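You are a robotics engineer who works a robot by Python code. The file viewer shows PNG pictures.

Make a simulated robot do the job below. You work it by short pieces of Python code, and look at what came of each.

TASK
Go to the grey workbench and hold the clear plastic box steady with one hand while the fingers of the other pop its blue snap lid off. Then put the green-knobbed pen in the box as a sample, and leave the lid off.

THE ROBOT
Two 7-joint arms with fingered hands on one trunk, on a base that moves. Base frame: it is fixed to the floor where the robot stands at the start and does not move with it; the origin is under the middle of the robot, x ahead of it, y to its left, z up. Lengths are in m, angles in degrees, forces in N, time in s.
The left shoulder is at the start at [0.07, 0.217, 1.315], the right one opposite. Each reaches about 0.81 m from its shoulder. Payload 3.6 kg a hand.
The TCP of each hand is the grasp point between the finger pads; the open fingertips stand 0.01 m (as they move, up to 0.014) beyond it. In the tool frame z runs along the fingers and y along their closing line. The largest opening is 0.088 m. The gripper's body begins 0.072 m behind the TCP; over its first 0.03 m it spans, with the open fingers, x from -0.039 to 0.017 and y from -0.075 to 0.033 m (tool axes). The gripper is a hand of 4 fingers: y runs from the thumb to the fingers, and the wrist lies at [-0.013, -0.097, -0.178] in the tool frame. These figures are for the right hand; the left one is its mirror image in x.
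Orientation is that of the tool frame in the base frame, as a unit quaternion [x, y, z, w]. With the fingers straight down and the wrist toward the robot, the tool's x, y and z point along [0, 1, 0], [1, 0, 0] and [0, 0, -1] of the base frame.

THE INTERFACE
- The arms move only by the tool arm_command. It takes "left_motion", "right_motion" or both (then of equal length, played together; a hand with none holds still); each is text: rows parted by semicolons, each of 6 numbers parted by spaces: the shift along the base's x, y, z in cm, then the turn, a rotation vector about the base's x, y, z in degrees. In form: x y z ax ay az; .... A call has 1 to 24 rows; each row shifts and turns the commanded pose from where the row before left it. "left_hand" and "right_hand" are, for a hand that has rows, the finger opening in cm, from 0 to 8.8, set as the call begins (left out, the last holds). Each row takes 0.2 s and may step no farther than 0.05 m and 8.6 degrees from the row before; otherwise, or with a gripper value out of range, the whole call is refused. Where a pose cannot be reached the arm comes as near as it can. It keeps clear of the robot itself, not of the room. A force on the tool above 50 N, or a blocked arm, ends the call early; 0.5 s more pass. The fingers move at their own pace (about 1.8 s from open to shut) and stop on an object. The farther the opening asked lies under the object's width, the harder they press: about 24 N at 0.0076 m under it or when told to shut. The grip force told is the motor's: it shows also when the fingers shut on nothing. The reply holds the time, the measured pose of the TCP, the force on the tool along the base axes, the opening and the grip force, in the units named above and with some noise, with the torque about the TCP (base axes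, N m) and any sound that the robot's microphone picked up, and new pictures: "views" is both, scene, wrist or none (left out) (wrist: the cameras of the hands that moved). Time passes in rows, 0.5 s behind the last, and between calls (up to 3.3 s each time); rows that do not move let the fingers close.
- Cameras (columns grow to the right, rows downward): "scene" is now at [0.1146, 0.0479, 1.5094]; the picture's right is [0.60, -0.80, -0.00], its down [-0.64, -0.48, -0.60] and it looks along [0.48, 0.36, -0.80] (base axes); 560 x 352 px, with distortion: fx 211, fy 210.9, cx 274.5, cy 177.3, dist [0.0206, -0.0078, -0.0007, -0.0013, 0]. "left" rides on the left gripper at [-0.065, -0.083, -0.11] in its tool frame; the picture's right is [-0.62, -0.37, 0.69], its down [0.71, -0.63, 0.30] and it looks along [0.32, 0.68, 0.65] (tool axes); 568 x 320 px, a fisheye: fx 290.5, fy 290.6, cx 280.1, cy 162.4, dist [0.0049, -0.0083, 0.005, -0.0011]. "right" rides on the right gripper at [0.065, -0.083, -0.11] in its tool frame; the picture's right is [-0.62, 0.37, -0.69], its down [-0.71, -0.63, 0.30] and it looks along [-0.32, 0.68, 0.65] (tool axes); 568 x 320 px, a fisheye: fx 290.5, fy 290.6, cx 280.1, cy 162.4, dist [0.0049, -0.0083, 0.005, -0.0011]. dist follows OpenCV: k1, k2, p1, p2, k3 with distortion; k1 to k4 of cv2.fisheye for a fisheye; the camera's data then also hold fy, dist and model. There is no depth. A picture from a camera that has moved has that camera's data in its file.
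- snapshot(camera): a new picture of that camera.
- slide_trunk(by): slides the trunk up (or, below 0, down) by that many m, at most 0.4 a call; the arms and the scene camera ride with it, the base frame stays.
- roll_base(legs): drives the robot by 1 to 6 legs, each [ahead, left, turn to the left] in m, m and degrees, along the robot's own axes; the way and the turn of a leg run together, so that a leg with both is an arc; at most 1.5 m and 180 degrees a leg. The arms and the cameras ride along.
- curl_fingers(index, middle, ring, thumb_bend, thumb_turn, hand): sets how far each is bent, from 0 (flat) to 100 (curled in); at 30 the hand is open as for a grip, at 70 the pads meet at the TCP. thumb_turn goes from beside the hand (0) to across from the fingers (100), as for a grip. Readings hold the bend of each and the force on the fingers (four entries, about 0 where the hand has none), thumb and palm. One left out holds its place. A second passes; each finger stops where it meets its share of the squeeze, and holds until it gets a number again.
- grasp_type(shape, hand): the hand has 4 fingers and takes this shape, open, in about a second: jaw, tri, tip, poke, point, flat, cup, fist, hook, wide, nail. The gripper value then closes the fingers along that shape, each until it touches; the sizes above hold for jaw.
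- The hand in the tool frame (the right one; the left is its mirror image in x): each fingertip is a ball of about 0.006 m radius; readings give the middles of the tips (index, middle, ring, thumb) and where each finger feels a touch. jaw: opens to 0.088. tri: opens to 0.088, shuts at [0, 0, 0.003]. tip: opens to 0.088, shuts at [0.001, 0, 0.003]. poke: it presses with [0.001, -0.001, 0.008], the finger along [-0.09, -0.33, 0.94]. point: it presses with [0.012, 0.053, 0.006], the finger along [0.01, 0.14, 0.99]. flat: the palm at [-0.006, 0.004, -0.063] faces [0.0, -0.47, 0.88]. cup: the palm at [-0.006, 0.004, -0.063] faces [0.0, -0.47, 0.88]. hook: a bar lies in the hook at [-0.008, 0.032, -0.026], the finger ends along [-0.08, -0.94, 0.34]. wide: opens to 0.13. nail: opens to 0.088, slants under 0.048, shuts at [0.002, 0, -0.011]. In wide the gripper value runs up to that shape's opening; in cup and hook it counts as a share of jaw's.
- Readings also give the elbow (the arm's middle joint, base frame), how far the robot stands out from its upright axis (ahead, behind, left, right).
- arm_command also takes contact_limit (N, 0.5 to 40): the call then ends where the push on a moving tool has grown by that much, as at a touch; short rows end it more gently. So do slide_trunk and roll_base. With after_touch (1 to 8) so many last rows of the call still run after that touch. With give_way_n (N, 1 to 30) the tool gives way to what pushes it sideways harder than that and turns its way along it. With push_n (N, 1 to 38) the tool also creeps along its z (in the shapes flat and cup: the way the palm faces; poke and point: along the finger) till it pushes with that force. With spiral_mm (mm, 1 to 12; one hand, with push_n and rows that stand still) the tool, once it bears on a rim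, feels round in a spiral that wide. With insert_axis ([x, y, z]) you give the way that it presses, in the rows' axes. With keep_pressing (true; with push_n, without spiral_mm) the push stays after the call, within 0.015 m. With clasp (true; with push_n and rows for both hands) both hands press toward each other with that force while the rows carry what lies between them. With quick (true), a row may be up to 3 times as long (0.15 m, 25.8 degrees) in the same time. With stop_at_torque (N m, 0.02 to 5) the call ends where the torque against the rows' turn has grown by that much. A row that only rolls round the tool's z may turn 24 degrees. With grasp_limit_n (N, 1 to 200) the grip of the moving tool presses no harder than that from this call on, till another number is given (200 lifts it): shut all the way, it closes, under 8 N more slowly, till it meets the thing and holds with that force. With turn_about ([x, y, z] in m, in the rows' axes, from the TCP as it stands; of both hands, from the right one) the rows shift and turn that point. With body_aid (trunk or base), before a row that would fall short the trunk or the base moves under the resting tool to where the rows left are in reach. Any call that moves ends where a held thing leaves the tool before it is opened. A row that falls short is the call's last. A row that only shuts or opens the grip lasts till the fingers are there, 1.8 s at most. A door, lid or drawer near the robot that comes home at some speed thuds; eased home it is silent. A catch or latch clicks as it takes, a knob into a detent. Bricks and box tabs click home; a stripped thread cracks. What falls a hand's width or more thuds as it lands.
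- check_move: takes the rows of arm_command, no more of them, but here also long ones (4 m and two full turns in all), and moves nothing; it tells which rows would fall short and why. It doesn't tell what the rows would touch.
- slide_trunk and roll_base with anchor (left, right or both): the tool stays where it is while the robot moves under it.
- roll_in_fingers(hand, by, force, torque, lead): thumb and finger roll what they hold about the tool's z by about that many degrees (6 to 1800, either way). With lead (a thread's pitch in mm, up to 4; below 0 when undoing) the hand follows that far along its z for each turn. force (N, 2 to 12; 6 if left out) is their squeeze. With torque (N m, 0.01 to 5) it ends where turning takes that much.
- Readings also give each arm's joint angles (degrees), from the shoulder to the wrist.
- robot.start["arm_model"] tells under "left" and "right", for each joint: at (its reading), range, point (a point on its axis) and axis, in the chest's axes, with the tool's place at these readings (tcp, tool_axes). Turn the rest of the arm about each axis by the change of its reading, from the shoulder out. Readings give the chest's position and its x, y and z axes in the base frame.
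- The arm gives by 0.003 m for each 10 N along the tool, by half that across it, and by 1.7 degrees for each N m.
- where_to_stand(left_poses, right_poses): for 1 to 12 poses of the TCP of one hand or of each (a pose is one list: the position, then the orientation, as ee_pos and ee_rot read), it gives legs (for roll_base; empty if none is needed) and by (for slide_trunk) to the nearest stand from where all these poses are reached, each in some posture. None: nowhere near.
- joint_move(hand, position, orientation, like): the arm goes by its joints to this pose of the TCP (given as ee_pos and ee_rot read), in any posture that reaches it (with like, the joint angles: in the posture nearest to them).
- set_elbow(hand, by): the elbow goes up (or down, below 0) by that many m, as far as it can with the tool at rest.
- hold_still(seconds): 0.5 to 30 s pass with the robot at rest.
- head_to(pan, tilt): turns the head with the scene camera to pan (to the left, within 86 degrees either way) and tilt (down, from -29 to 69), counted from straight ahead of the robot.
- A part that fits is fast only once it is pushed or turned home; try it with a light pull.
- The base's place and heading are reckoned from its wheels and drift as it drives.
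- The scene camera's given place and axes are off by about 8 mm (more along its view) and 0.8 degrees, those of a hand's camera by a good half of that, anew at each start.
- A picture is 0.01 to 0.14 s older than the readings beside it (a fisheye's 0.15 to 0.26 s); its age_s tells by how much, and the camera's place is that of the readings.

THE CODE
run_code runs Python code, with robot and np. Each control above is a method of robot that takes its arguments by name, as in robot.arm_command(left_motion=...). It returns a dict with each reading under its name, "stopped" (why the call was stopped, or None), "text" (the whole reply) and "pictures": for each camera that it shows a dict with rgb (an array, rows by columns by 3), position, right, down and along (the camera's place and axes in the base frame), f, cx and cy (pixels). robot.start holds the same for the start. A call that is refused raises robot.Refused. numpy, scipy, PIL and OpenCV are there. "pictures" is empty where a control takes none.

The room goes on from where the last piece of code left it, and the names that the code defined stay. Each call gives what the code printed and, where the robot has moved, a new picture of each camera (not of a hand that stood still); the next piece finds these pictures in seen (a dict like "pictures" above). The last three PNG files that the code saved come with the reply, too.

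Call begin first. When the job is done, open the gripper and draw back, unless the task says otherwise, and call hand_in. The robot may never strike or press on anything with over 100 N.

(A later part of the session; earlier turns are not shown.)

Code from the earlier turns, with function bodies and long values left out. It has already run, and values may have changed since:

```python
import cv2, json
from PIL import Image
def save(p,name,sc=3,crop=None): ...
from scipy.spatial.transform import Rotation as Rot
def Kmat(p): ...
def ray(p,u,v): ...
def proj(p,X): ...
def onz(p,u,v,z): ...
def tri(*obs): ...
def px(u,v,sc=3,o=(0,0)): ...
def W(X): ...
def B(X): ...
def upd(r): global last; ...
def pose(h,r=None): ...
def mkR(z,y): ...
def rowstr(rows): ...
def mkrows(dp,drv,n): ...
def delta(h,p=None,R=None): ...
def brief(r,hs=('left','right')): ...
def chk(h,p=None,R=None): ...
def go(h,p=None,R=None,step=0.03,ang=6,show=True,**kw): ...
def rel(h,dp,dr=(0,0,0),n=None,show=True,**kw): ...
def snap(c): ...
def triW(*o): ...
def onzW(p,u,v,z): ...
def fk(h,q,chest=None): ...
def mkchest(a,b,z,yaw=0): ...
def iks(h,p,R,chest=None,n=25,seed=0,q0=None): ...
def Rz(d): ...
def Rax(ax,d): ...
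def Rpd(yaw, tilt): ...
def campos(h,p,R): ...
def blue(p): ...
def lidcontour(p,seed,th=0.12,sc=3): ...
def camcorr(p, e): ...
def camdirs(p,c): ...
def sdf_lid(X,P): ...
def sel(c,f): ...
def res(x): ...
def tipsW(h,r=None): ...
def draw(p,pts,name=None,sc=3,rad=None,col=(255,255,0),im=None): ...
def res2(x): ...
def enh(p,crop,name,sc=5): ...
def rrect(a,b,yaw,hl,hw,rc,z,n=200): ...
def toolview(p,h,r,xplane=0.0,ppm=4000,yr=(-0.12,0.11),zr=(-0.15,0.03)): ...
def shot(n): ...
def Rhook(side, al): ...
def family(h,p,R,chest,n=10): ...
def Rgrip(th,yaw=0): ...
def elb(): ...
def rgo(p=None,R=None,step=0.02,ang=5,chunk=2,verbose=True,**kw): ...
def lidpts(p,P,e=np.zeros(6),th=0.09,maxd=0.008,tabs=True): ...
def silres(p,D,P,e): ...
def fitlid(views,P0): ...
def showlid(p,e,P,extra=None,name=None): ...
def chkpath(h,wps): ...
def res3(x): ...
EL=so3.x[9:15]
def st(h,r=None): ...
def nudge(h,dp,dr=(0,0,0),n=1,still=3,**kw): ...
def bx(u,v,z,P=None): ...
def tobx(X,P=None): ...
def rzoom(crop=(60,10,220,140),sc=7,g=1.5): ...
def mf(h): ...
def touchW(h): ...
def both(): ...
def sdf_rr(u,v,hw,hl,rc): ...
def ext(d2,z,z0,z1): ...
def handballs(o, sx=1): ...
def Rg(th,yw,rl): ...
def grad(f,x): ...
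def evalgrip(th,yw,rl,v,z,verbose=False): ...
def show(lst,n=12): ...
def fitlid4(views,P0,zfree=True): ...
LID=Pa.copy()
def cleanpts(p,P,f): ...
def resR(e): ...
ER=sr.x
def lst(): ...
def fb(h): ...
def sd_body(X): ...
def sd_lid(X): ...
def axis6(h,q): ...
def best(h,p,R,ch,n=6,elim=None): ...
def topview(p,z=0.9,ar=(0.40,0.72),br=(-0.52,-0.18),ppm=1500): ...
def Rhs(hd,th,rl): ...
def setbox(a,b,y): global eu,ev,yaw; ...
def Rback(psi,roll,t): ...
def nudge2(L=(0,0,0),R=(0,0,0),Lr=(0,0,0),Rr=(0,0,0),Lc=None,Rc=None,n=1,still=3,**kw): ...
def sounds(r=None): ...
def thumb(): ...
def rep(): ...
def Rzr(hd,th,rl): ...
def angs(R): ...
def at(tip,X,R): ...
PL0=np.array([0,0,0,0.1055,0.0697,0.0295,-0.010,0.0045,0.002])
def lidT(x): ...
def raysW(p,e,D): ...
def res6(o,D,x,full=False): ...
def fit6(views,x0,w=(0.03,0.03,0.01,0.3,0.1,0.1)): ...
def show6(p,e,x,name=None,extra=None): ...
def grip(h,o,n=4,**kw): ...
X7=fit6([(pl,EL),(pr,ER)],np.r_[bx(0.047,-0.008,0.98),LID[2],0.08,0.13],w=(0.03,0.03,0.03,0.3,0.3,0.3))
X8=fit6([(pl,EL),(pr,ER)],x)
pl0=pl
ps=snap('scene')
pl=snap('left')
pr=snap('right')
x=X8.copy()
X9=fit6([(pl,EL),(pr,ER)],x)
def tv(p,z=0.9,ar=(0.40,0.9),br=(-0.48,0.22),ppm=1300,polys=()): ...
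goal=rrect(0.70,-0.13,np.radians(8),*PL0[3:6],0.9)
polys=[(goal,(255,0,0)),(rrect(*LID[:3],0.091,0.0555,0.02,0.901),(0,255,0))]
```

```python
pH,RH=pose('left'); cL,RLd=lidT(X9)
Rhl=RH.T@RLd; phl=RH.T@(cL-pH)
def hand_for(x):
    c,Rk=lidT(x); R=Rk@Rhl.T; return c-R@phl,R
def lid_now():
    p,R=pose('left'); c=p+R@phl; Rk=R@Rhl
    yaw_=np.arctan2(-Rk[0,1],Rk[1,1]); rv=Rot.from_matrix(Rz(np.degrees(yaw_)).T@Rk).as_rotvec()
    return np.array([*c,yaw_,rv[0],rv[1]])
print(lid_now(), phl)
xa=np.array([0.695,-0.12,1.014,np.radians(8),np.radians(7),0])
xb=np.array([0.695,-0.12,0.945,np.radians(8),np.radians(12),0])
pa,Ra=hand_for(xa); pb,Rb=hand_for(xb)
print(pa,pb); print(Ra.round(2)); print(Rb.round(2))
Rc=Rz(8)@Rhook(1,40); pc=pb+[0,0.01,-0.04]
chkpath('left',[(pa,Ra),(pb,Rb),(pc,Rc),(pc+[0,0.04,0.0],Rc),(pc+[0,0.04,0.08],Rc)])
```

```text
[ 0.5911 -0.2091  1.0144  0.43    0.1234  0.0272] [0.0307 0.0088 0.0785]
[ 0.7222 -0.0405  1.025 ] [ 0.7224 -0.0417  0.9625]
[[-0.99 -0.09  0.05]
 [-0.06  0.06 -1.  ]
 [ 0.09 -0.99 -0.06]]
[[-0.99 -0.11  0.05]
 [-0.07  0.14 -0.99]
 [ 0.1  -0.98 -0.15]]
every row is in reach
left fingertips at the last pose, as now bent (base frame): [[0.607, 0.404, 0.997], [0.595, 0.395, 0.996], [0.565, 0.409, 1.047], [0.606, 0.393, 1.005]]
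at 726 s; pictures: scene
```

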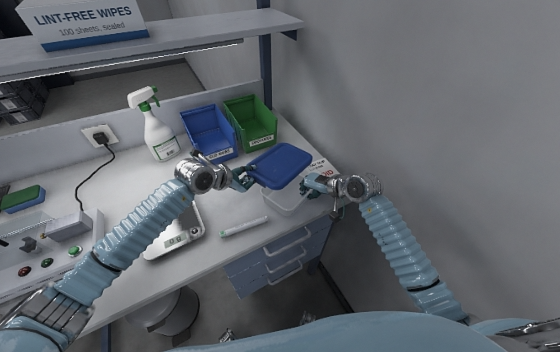

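```python
r=go('left',pa,Ra,step=0.008,ang=1.2); rep()
ps=snap('scene'); pl=snap('left'); pr=snap('right')
print(lid_now().round(4))
show6(pl,EL,lid_now(),'l.png'); show6(pr,ER,lid_now(),'r.png'); save(ps,'s.png',4,(170,100,400,260))
```

```text
left p [ 0.7221 -0.0415  1.0242] z [ 0.05 -1.   -0.06] y [-0.1   0.06 -0.99] F [-0.3  0.5 -0.6] open 0.0013 grip 12.3 ff [4.1, 8.1, 2.7, 0.0, 11.3, 0.0]
    q [54.4, 24.2, -41.5, 52.6, -89.2, 69.0, -60.9] elb [0.422 0.283 1.142] bend [70.0, 71.0, 100.0, 70.0, 100.0]
   > left_touch: [[-0.009, 0.0104, -0.013], [0.0089, 0.0015, 0.0031], [0.0241, 0.0145, -0.0236], [0.0005, -0.0029, -0.001]]
   > right_touch: [[0.005, 0.0009, 0.0021], [-0.0093, 0.0012, 0.002], [-0.0228, 0.002, -0.0009], [0.0002, -0.0024, 0.0036]]
   > left joints allow a turn about the tool's z of: [80.0, -20.0]
   > stops so far: 1
L [-0.1  0.6 -0.6] [4.1, 8.1, 2.7, 0.0, 11.3, 0.0] th [ 236.4  105.3 1029.9] | R [-0.5  0.1  0. ] [1.7, 2.1, 0.9, 0.0, 4.8, 0.0] th [-67.3   5.8 945.6] idx [-56.2  11.2 948.9] []
[ 0.6946 -0.121   1.0134  0.1364  0.1217  0.004 ]
at 730 s; pictures: scene, left, l.png, r.png, s.png
```

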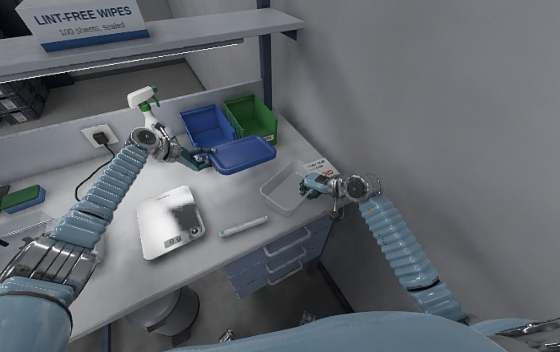

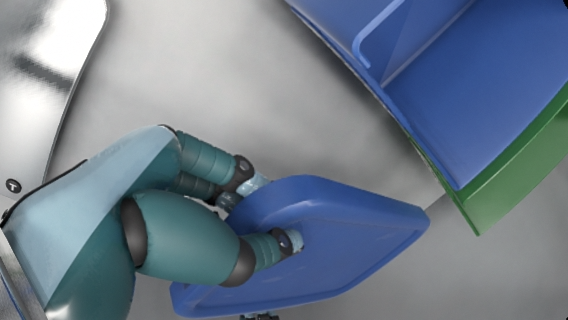

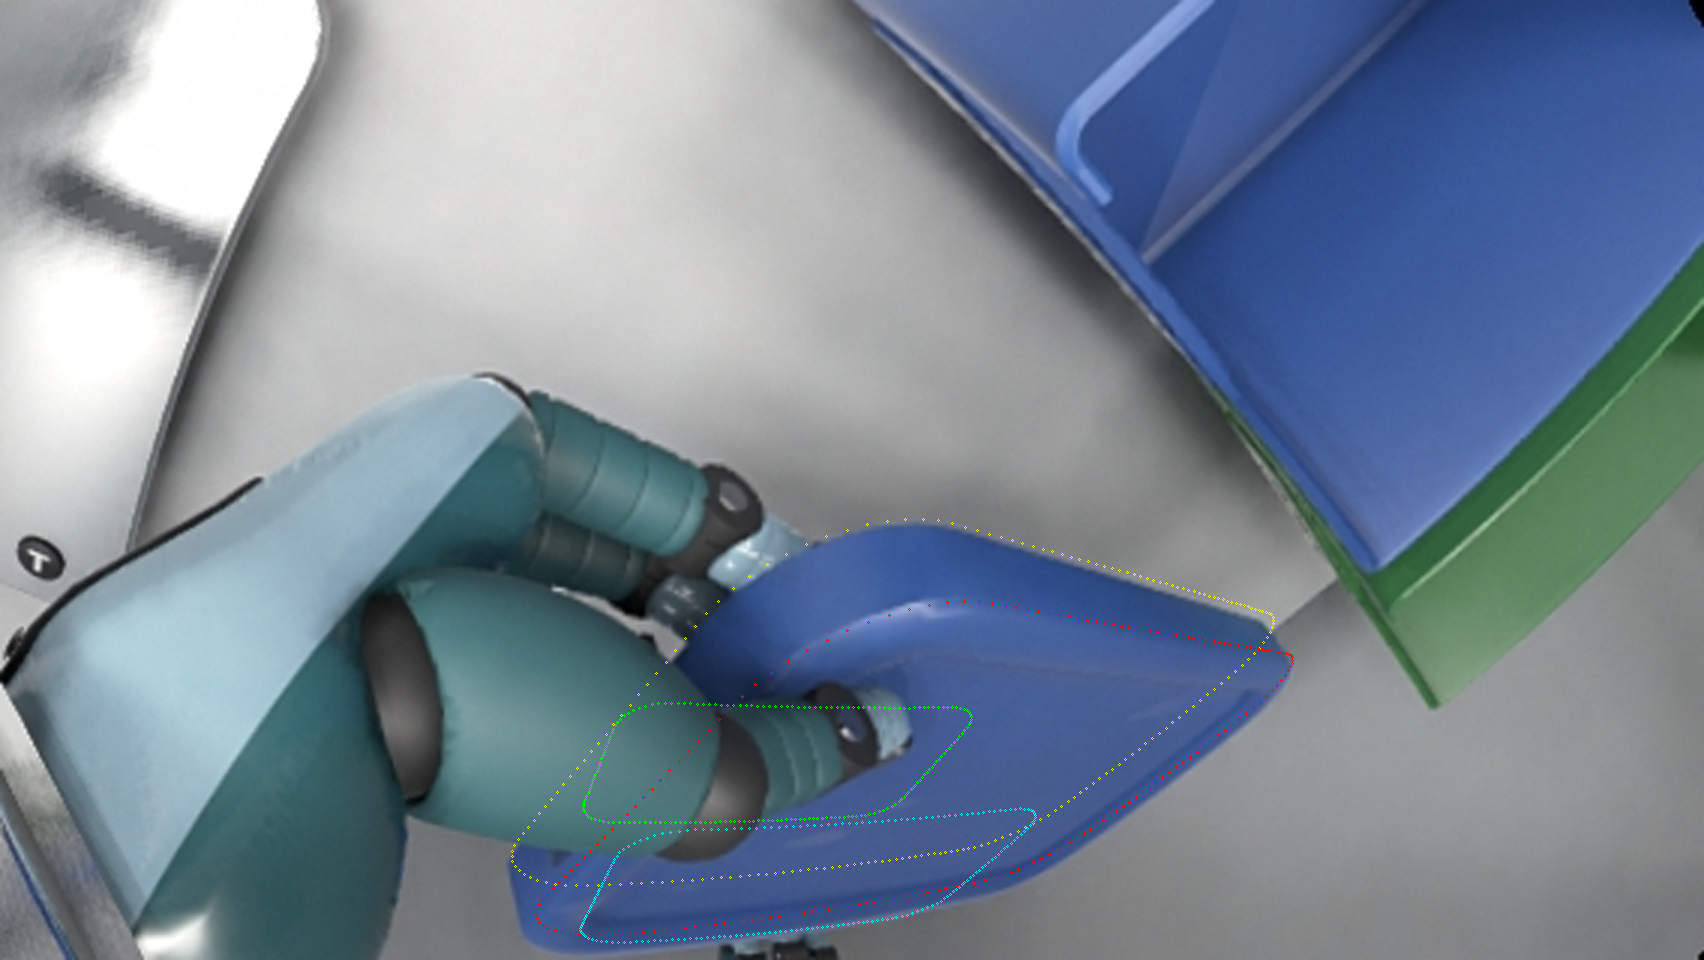

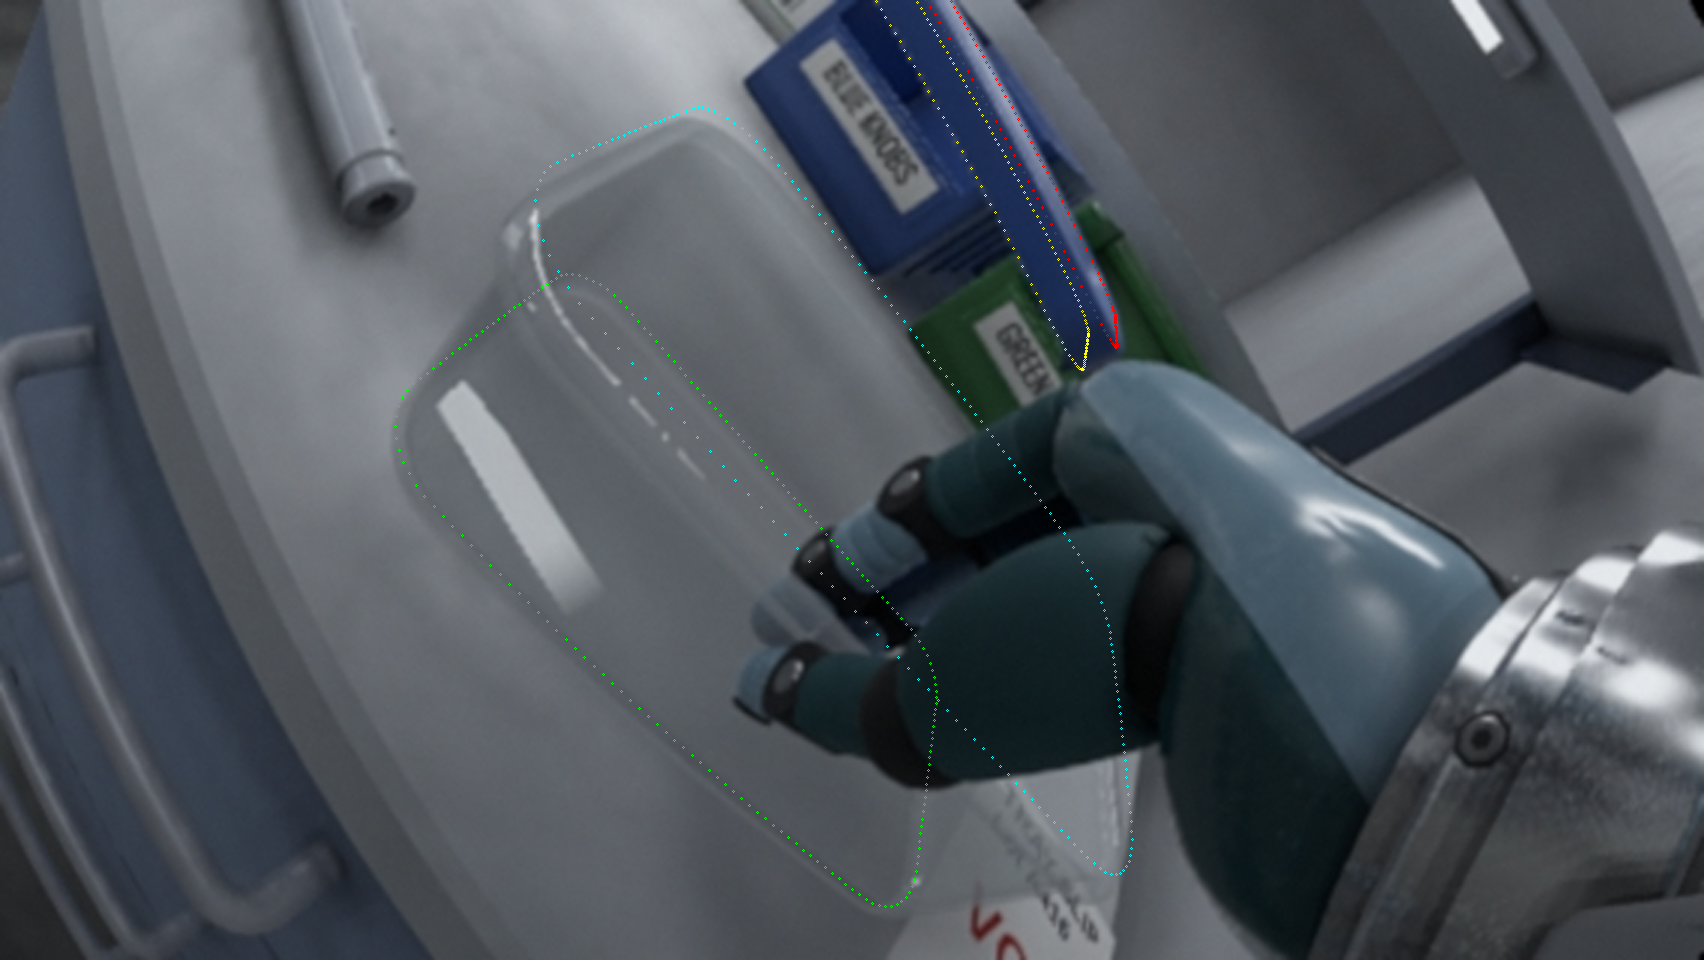

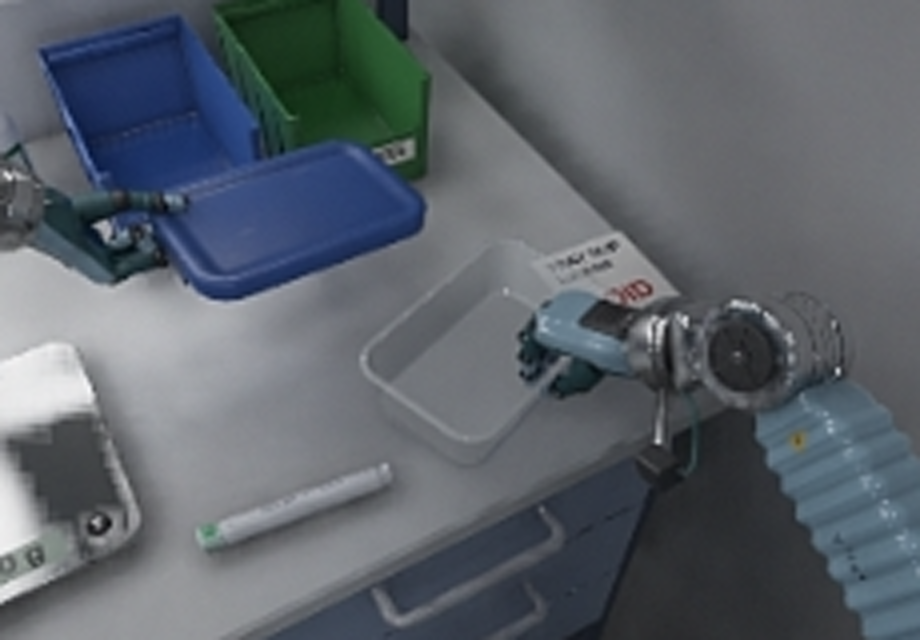

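```python
def ona(p,e,u,v,a):
    q=camcorr(p,e) if e is not None else p
    X0=onzW(q,u,v,0.9); o=W(q['position']); d=X0-o; t=(a-o[0])/d[0]; return o+t*d
print('green bin top front',ona(ps,None,170+425/4,100+70/4,0.81), ona(ps,None,170+255/4,100+130/4,0.81))
xb=np.array([0.687,-0.118,0.955,np.radians(8),np.radians(12),0])
pb,Rb=hand_for(xb)
r=go('left',pb,Rb,step=0.006,ang=1.2); rep()
ps=snap('scene'); pl=snap('left'); pr=snap('right')
print(lid_now().round(4))
X10=fit6([(pl,EL)],lid_now(),w=(0.003,0.003,0.003,0.05,0.05,0.05))
show6(pl,EL,X10,'l.png'); show6(pr,ER,X10,'r.png'); save(ps,'s.png',4,(170,100,400,260))
```

```text
green bin top front [ 0.81   -0.33    1.0214] [ 0.81   -0.1517  1.011 ]
left p [ 0.7149 -0.038   0.9719] z [ 0.05 -0.99 -0.15] y [-0.1   0.14 -0.98] F [-0.6  0.  -0.6] open 0.0012 grip 12.1 ff [3.8, 7.7, 1.5, 0.0, 11.3, 0.0]
    q [52.8, 22.7, -44.7, 49.1, -92.0, 66.4, -62.3] elb [0.417 0.276 1.136] bend [70.0, 70.0, 100.0, 70.0, 100.0]
   > left_touch: [[-0.0087, 0.0101, -0.0131], [0.0081, 0.0025, 0.0032], [0.024, 0.0149, -0.0243], [0.0, -0.0031, -0.0009]]
   > right_touch: [[0.0055, 0.0013, 0.0038], [-0.0091, 0.0014, 0.0022], [-0.0237, 0.0012, -0.0008], [0.0, -0.0021, 0.0027]]
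   > left joints allow a turn about the tool's z of: [80.0, -20.0]
   > stops so far: 1
L [-0.5  0.2 -0.6] [3.8, 7.7, 1.5, 0.0, 11.3, 0.0] th [230.2 110.7 976.8] | R [-0.1  0.6  0.3] [1.6, 2.2, 0.9, 0.1, 4.9, 0.0] th [-67.3   5.8 945.6] idx [-56.2  11.2 948.9] []
[ 0.6877 -0.1164  0.9543  0.1428  0.2084 -0.0065]
lid6 [ 0.6888 -0.1172  0.9549] yaw,rollU,pitchV [ 8.7 12.4  0.9] rms 0.6 [203]
at 732 s; pictures: scene, left, l.png, r.png, s.png
```

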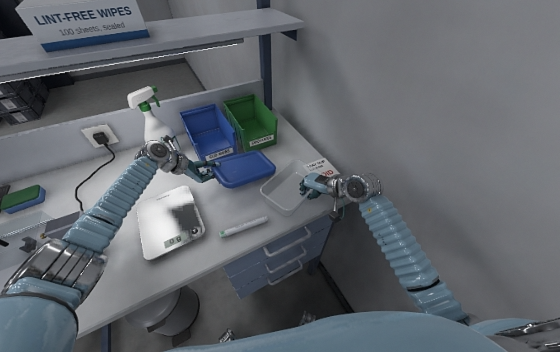

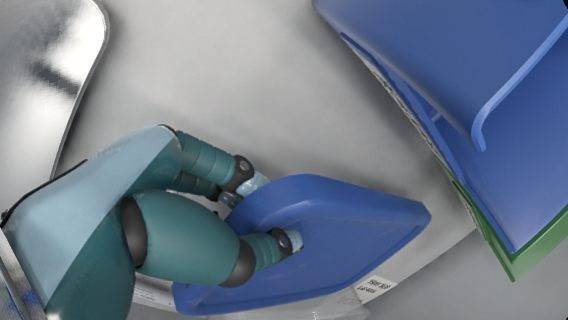

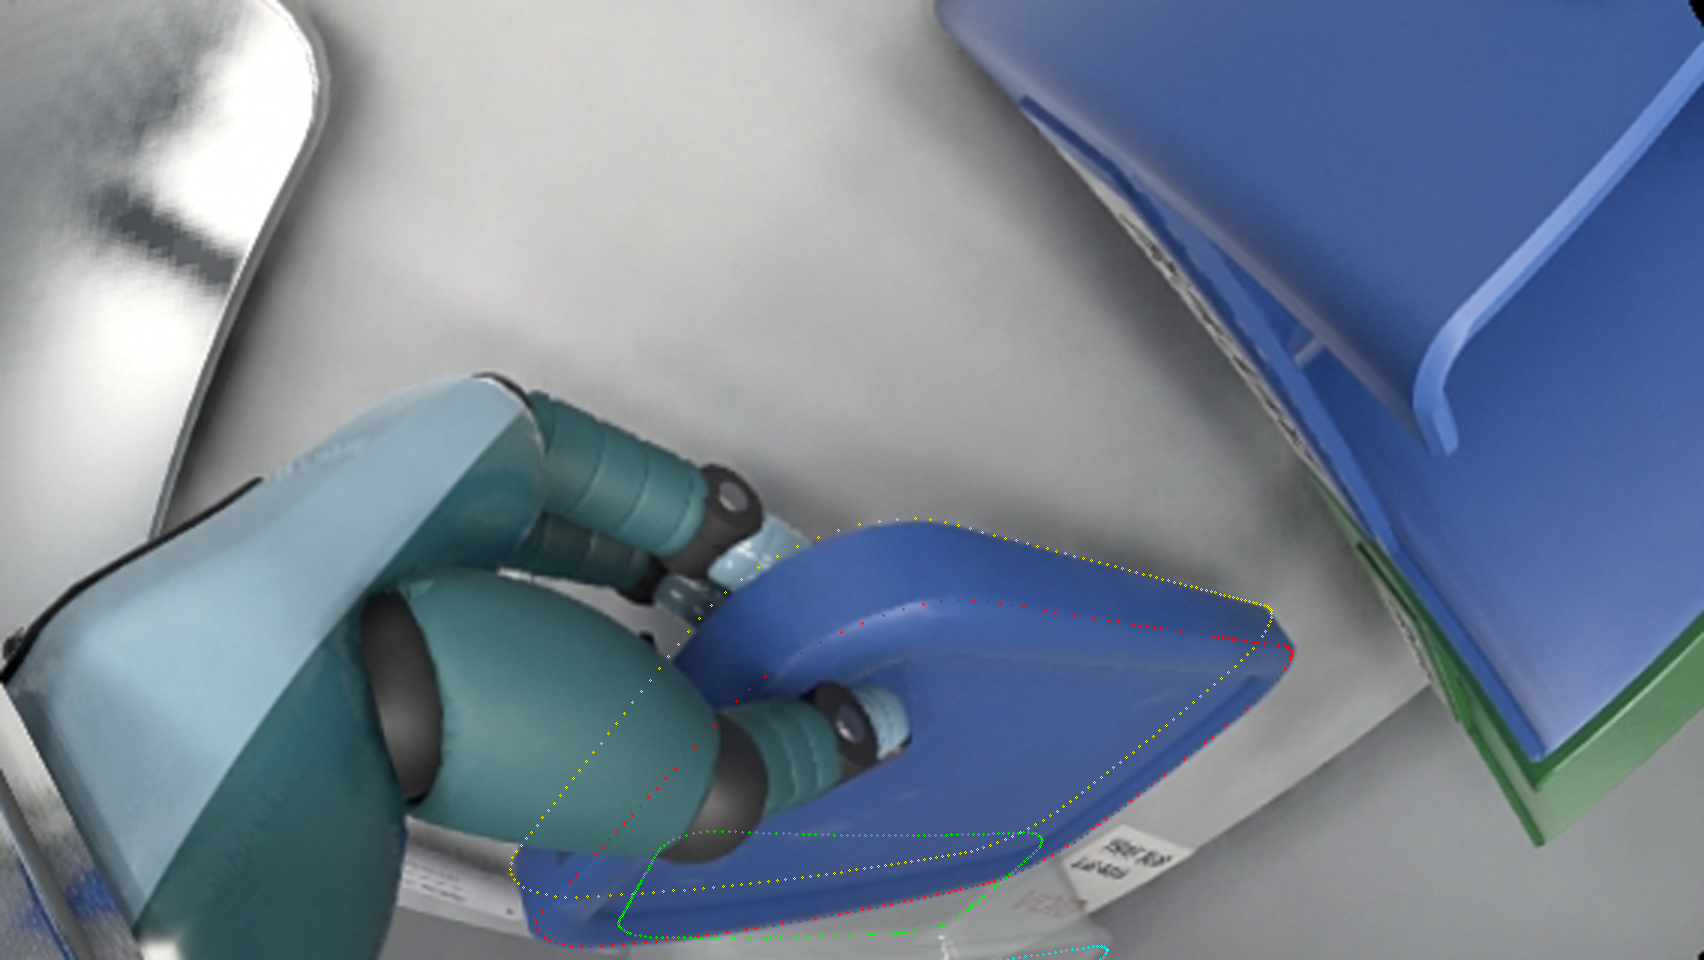

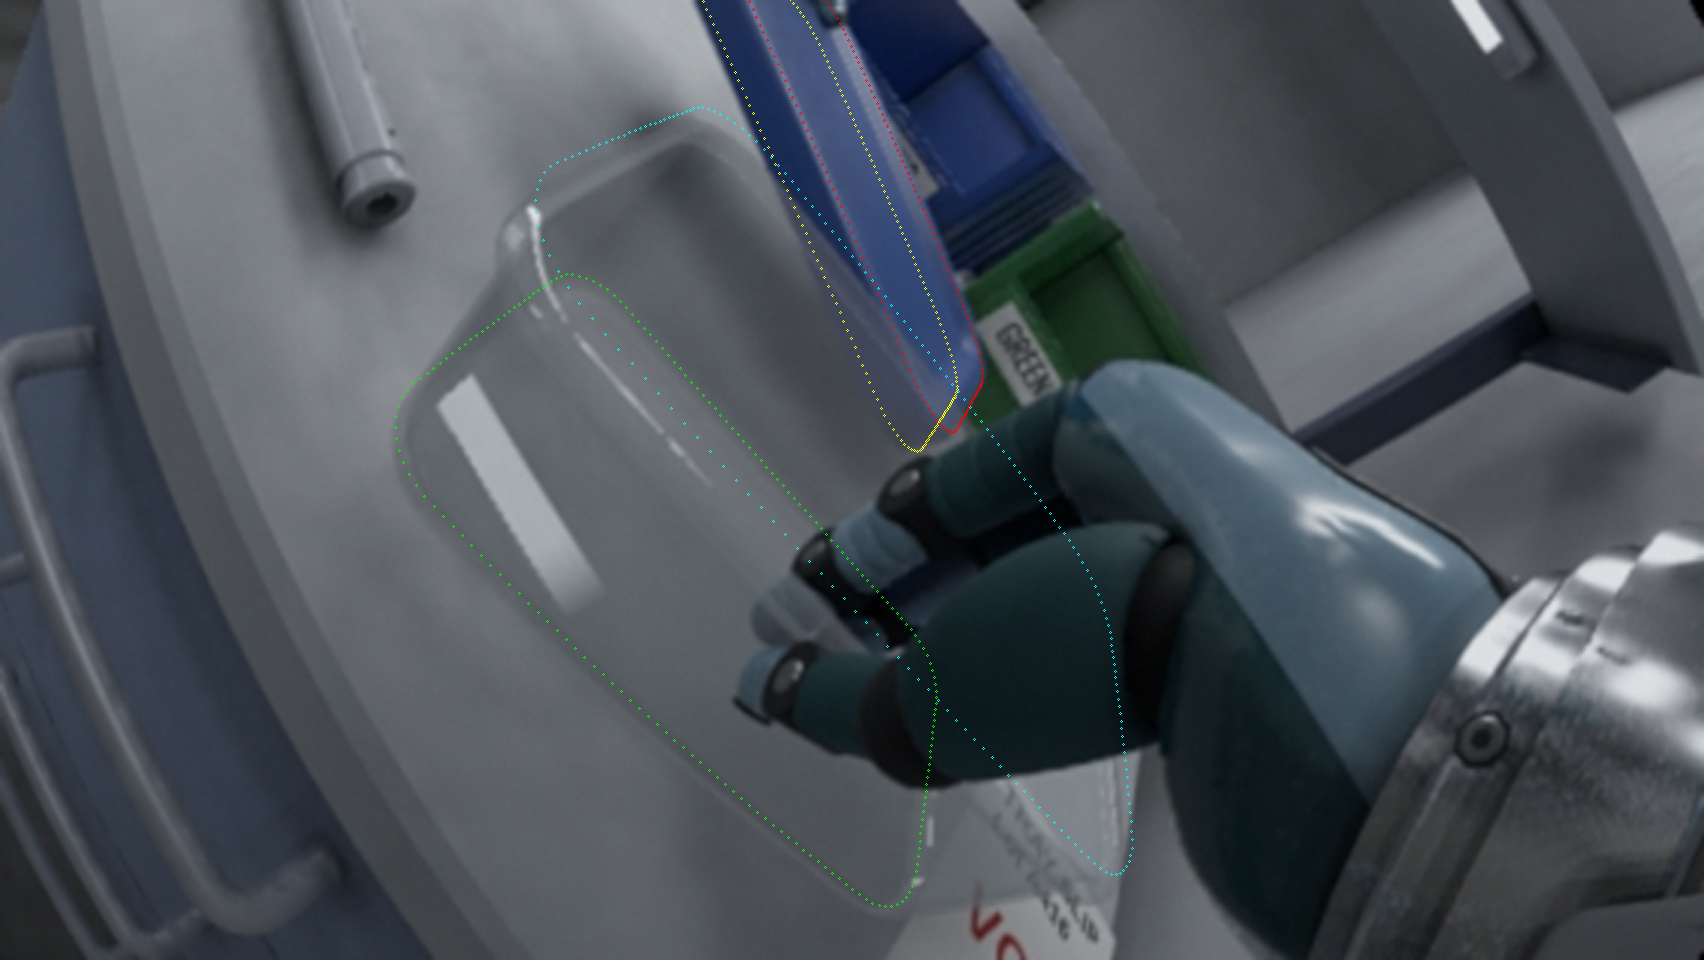

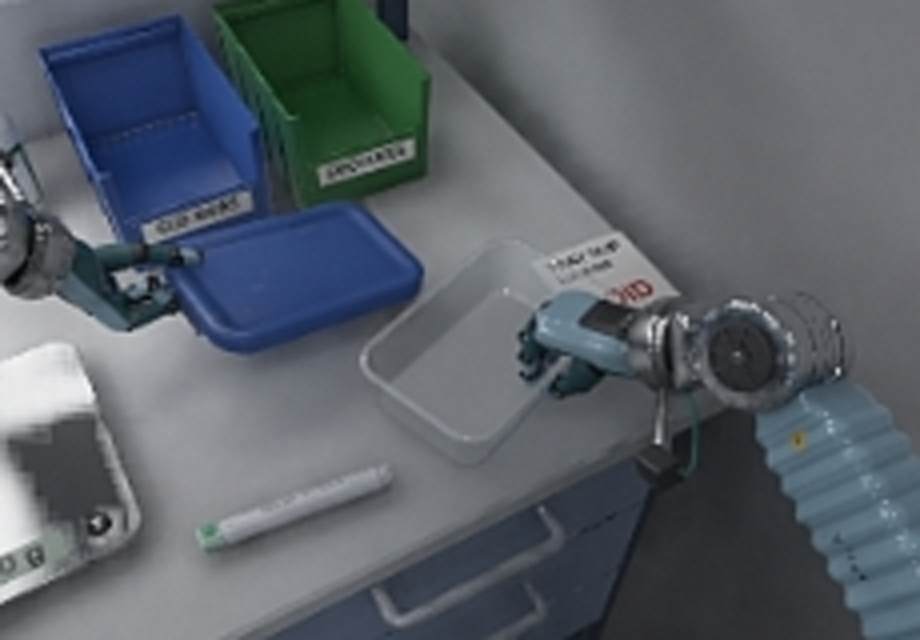

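```python
r=nudge('left',[-0.003,0,-0.013],n=6,still=2); rep()
r=nudge('left',[0,0,-0.002],n=1,still=2); rep()
grip('left',1.2,n=5); rep()
ps=snap('scene'); pl=snap('left'); pr=snap('right')
x=lid_now(); x[2]-=0.002
X11=fit6([(pl,EL)],x,w=(0.01,0.01,0.005,0.1,0.1,0.1))
print(tipsW('left').round(4))
show6(pl,EL,X11,'l.png'); show6(pr,ER,X11,'r.png'); save(ps,'s.png',4,(170,100,400,260))
```

```text
left [ 0.7115 -0.0381  0.9585] F [ 0.2  0.8 -0.4] ff [4.6, 7.2, 1.5, 0.0, 11.4, 0.0] bend [69.0, 71.0, 100.0, 70.0, 100.0] [] 
L [ 0.   0.2 -0.5] [4.6, 7.2, 1.5, 0.0, 11.4, 0.0] th [227.6 110.9 963.9] | R [-0.3  0.1 -0.1] [1.7, 2.1, 0.9, 0.0, 4.8, 0.0] th [-67.4   5.9 945.6] idx [-56.2  11.3 948.9] []
left [ 0.7106 -0.0379  0.9577] F [-0.4 -0.6 -0.6] ff [4.7, 7.0, 1.4, 0.0, 11.6, 0.1] bend [69.0, 71.0, 100.0, 70.0, 100.0] [] 
L [-0.4  0.3 -0.1] [4.7, 7.0, 1.4, 0.0, 11.6, 0.1] th [226.8 111.5 963.1] | R [-0.2  0.2  0.5] [1.6, 2.1, 0.8, 0.1, 4.8, 0.0] th [-67.4   5.9 945.6] idx [-56.2  11.3 948.9] []
left open 0.0113 grip 0.0 ff [0.0, 0.3, 0.1, 0.0, 0.0, 0.0] F [ 0.1  0.2 -0. ] []
L [ 0.1  0.2 -0. ] [0.0, 0.3, 0.1, 0.0, 0.0, 0.0] th [225.7 111.5 968.8] | R [ 0.2 -0.   0.5] [1.8, 2.1, 0.8, 0.0, 4.8, 0.0] th [-67.4   5.9 945.6] idx [-56.2  11.3 948.9] []
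lid6 [ 0.6703 -0.1152  0.9338] yaw,rollU,pitchV [ 6.7  6.4 -9.5] rms 1.21 [141]
[[ 0.7172 -0.0396  0.9448]
 [ 0.7018 -0.0397  0.9469]
 [ 0.6867  0.0144  0.9704]
 [ 0.7107 -0.0416  0.9688]]
at 737 s; pictures: scene, left, l.png, r.png, s.png
```

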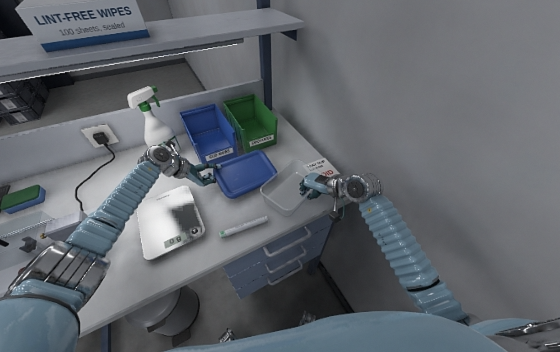

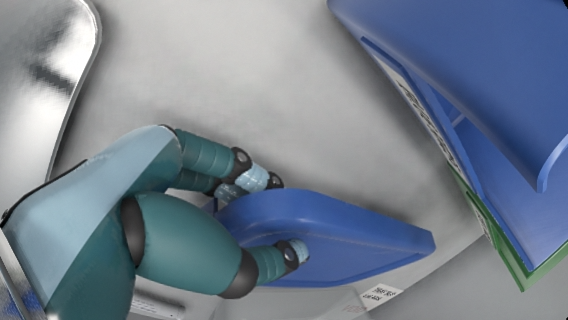

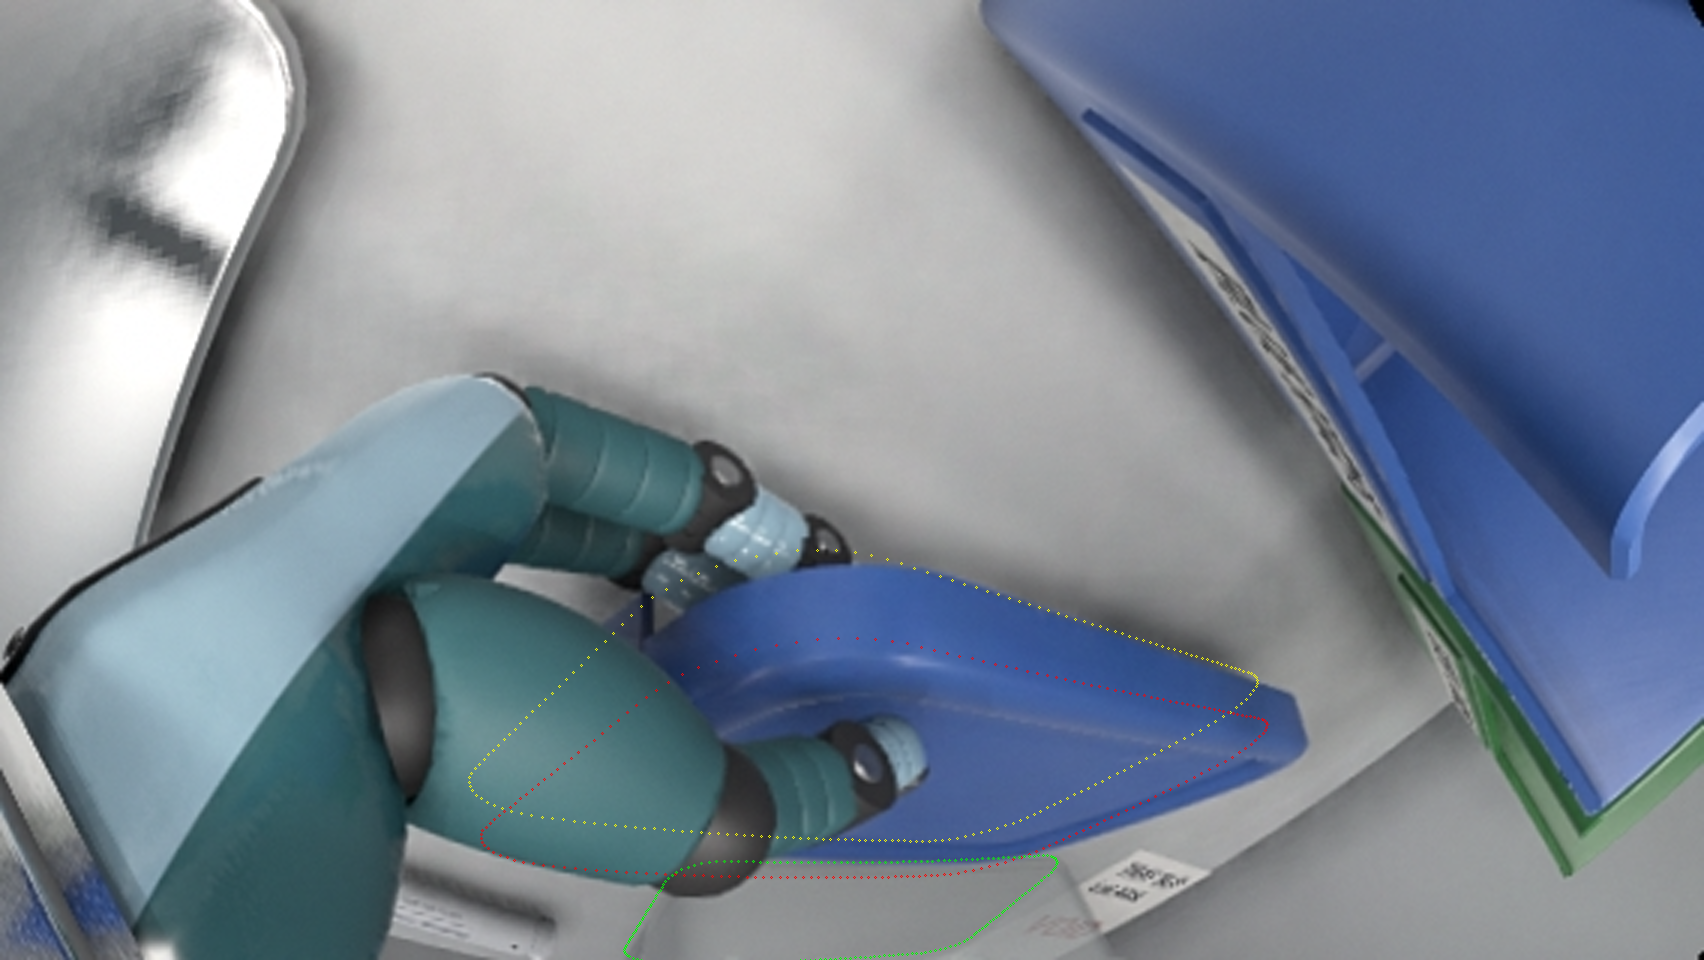

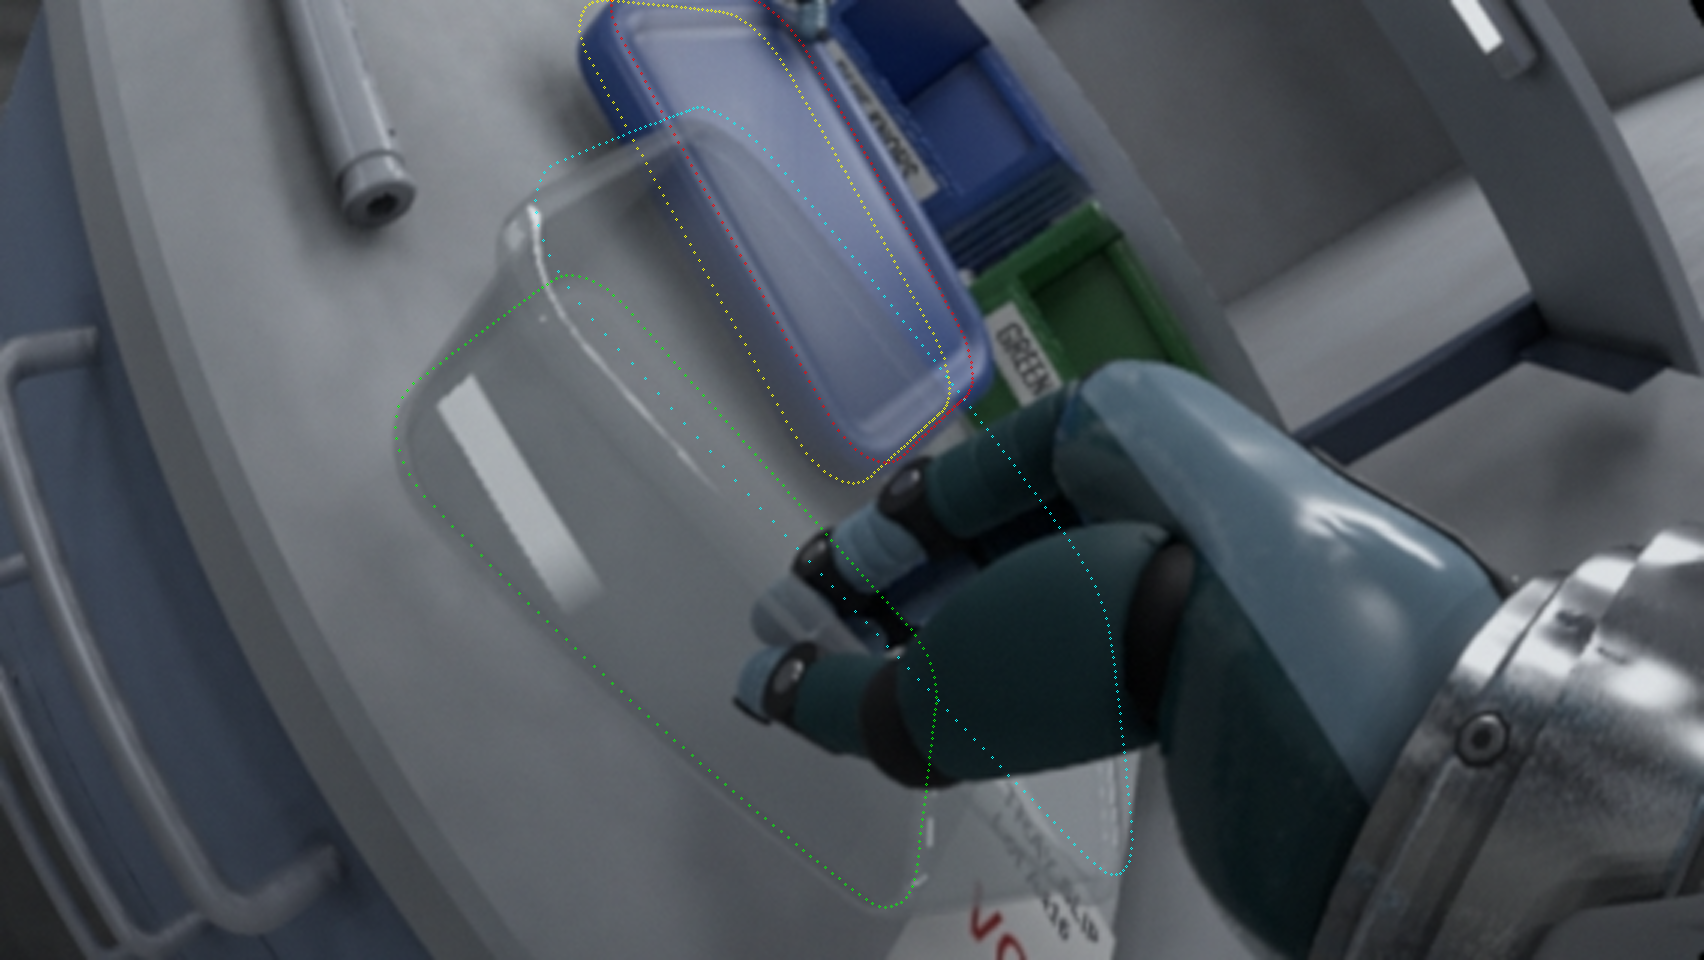

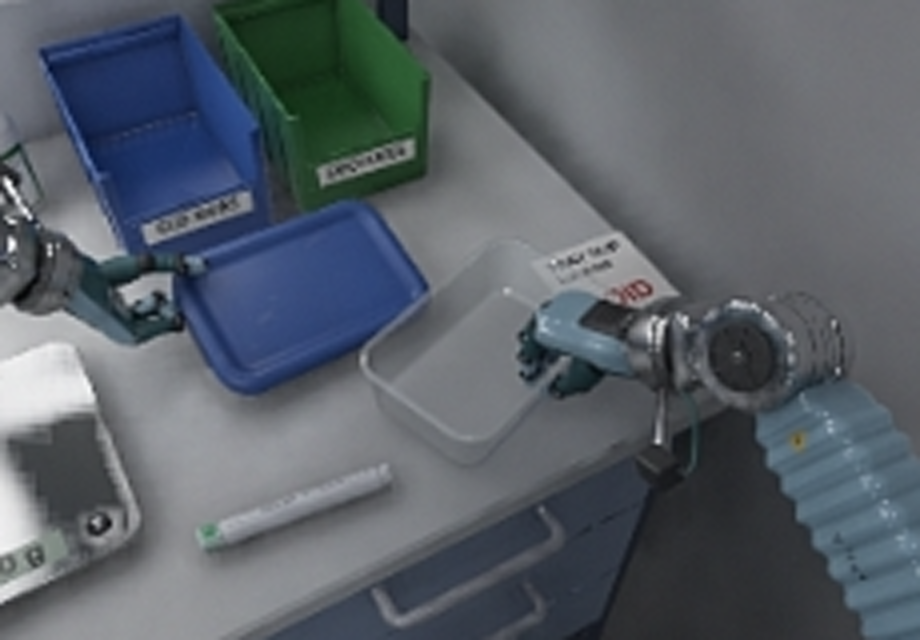

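```python
def tcp_for(tip,R,o): return np.array(tip)-R@np.array([-0.005,0.006+o/200,0.003])
R1=Rz(8)@Rhook(1,62); p1=tcp_for([0.716,-0.040,0.931],R1,2.2)
R2=Rz(8)@Rhook(1,44); p2=tcp_for([0.714,-0.037,0.913],R2,3.4)
print(p1,p2, 'cam',p1+R1@[-0.065,-0.083,-0.11],p2+R2@[-0.065,-0.083,-0.11])
chkpath('left',[(p1,R1),(p2,R2),(p2+[0,0.035,0],R2)])
r=go('left',p1,R1,step=0.002,ang=1.5,left_hand=2.2); rep(); print(tipsW('left').round(4))
ps=snap('scene'); pl=snap('left'); pr=snap('right')
save(pl,'l.png',2); save(pr,'r.png',2); save(ps,'s.png',4,(170,100,400,260))
```

```text
[ 0.7118 -0.046   0.9474] [ 0.7111 -0.052   0.9311] cam [0.7681 0.0207 1.0723] [ 0.7731 -0.0264  1.0679]
every row is in reach
left fingertips at the last pose, as now bent (base frame): [[0.611, 0.379, 0.919], [0.598, 0.369, 0.921], [0.569, 0.383, 0.972], [0.614, 0.361, 0.937]]
left p [ 0.7128 -0.0447  0.9478] z [ 0.12 -0.87 -0.47] y [-0.07  0.47 -0.88] F [ 0.5  0.2 -0.6] open 0.0225 grip 0.1 ff [0.3, 0.0, 0.1, 0.0, 0.0, 0.0]
    q [58.7, 20.8, -57.1, 52.0, -108.1, 68.3, -43.7] elb [0.43 0.26 1.15] bend [59.0, 60.0, 95.0, 60.0, 100.0]
   > right_touch: [[0.0048, 0.0006, 0.0023], [-0.0091, 0.0011, 0.0023], [-0.0229, 0.0017, -0.0011], [0.0, -0.0025, 0.0034]]
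   > left joints allow a turn about the tool's z of: [160.0, -20.0]
   > stops so far: 1
L [ 0.5 -0.  -0.6] [0.3, 0.0, 0.1, 0.0, 0.0, 0.0] th [224.2  97.3 963. ] | R [0.  1.  2.1] [1.7, 2.1, 0.8, 0.0, 4.7, 0.0] th [-67.4   5.7 945.6] idx [-56.2  11.1 948.9] []
[[ 0.7198 -0.0385  0.9308]
 [ 0.7053 -0.0404  0.9314]
 [ 0.687  -0.0088  0.9746]
 [ 0.7145 -0.0553  0.963 ]]
at 740 s; pictures: scene, left, l.png, r.png, s.png
```

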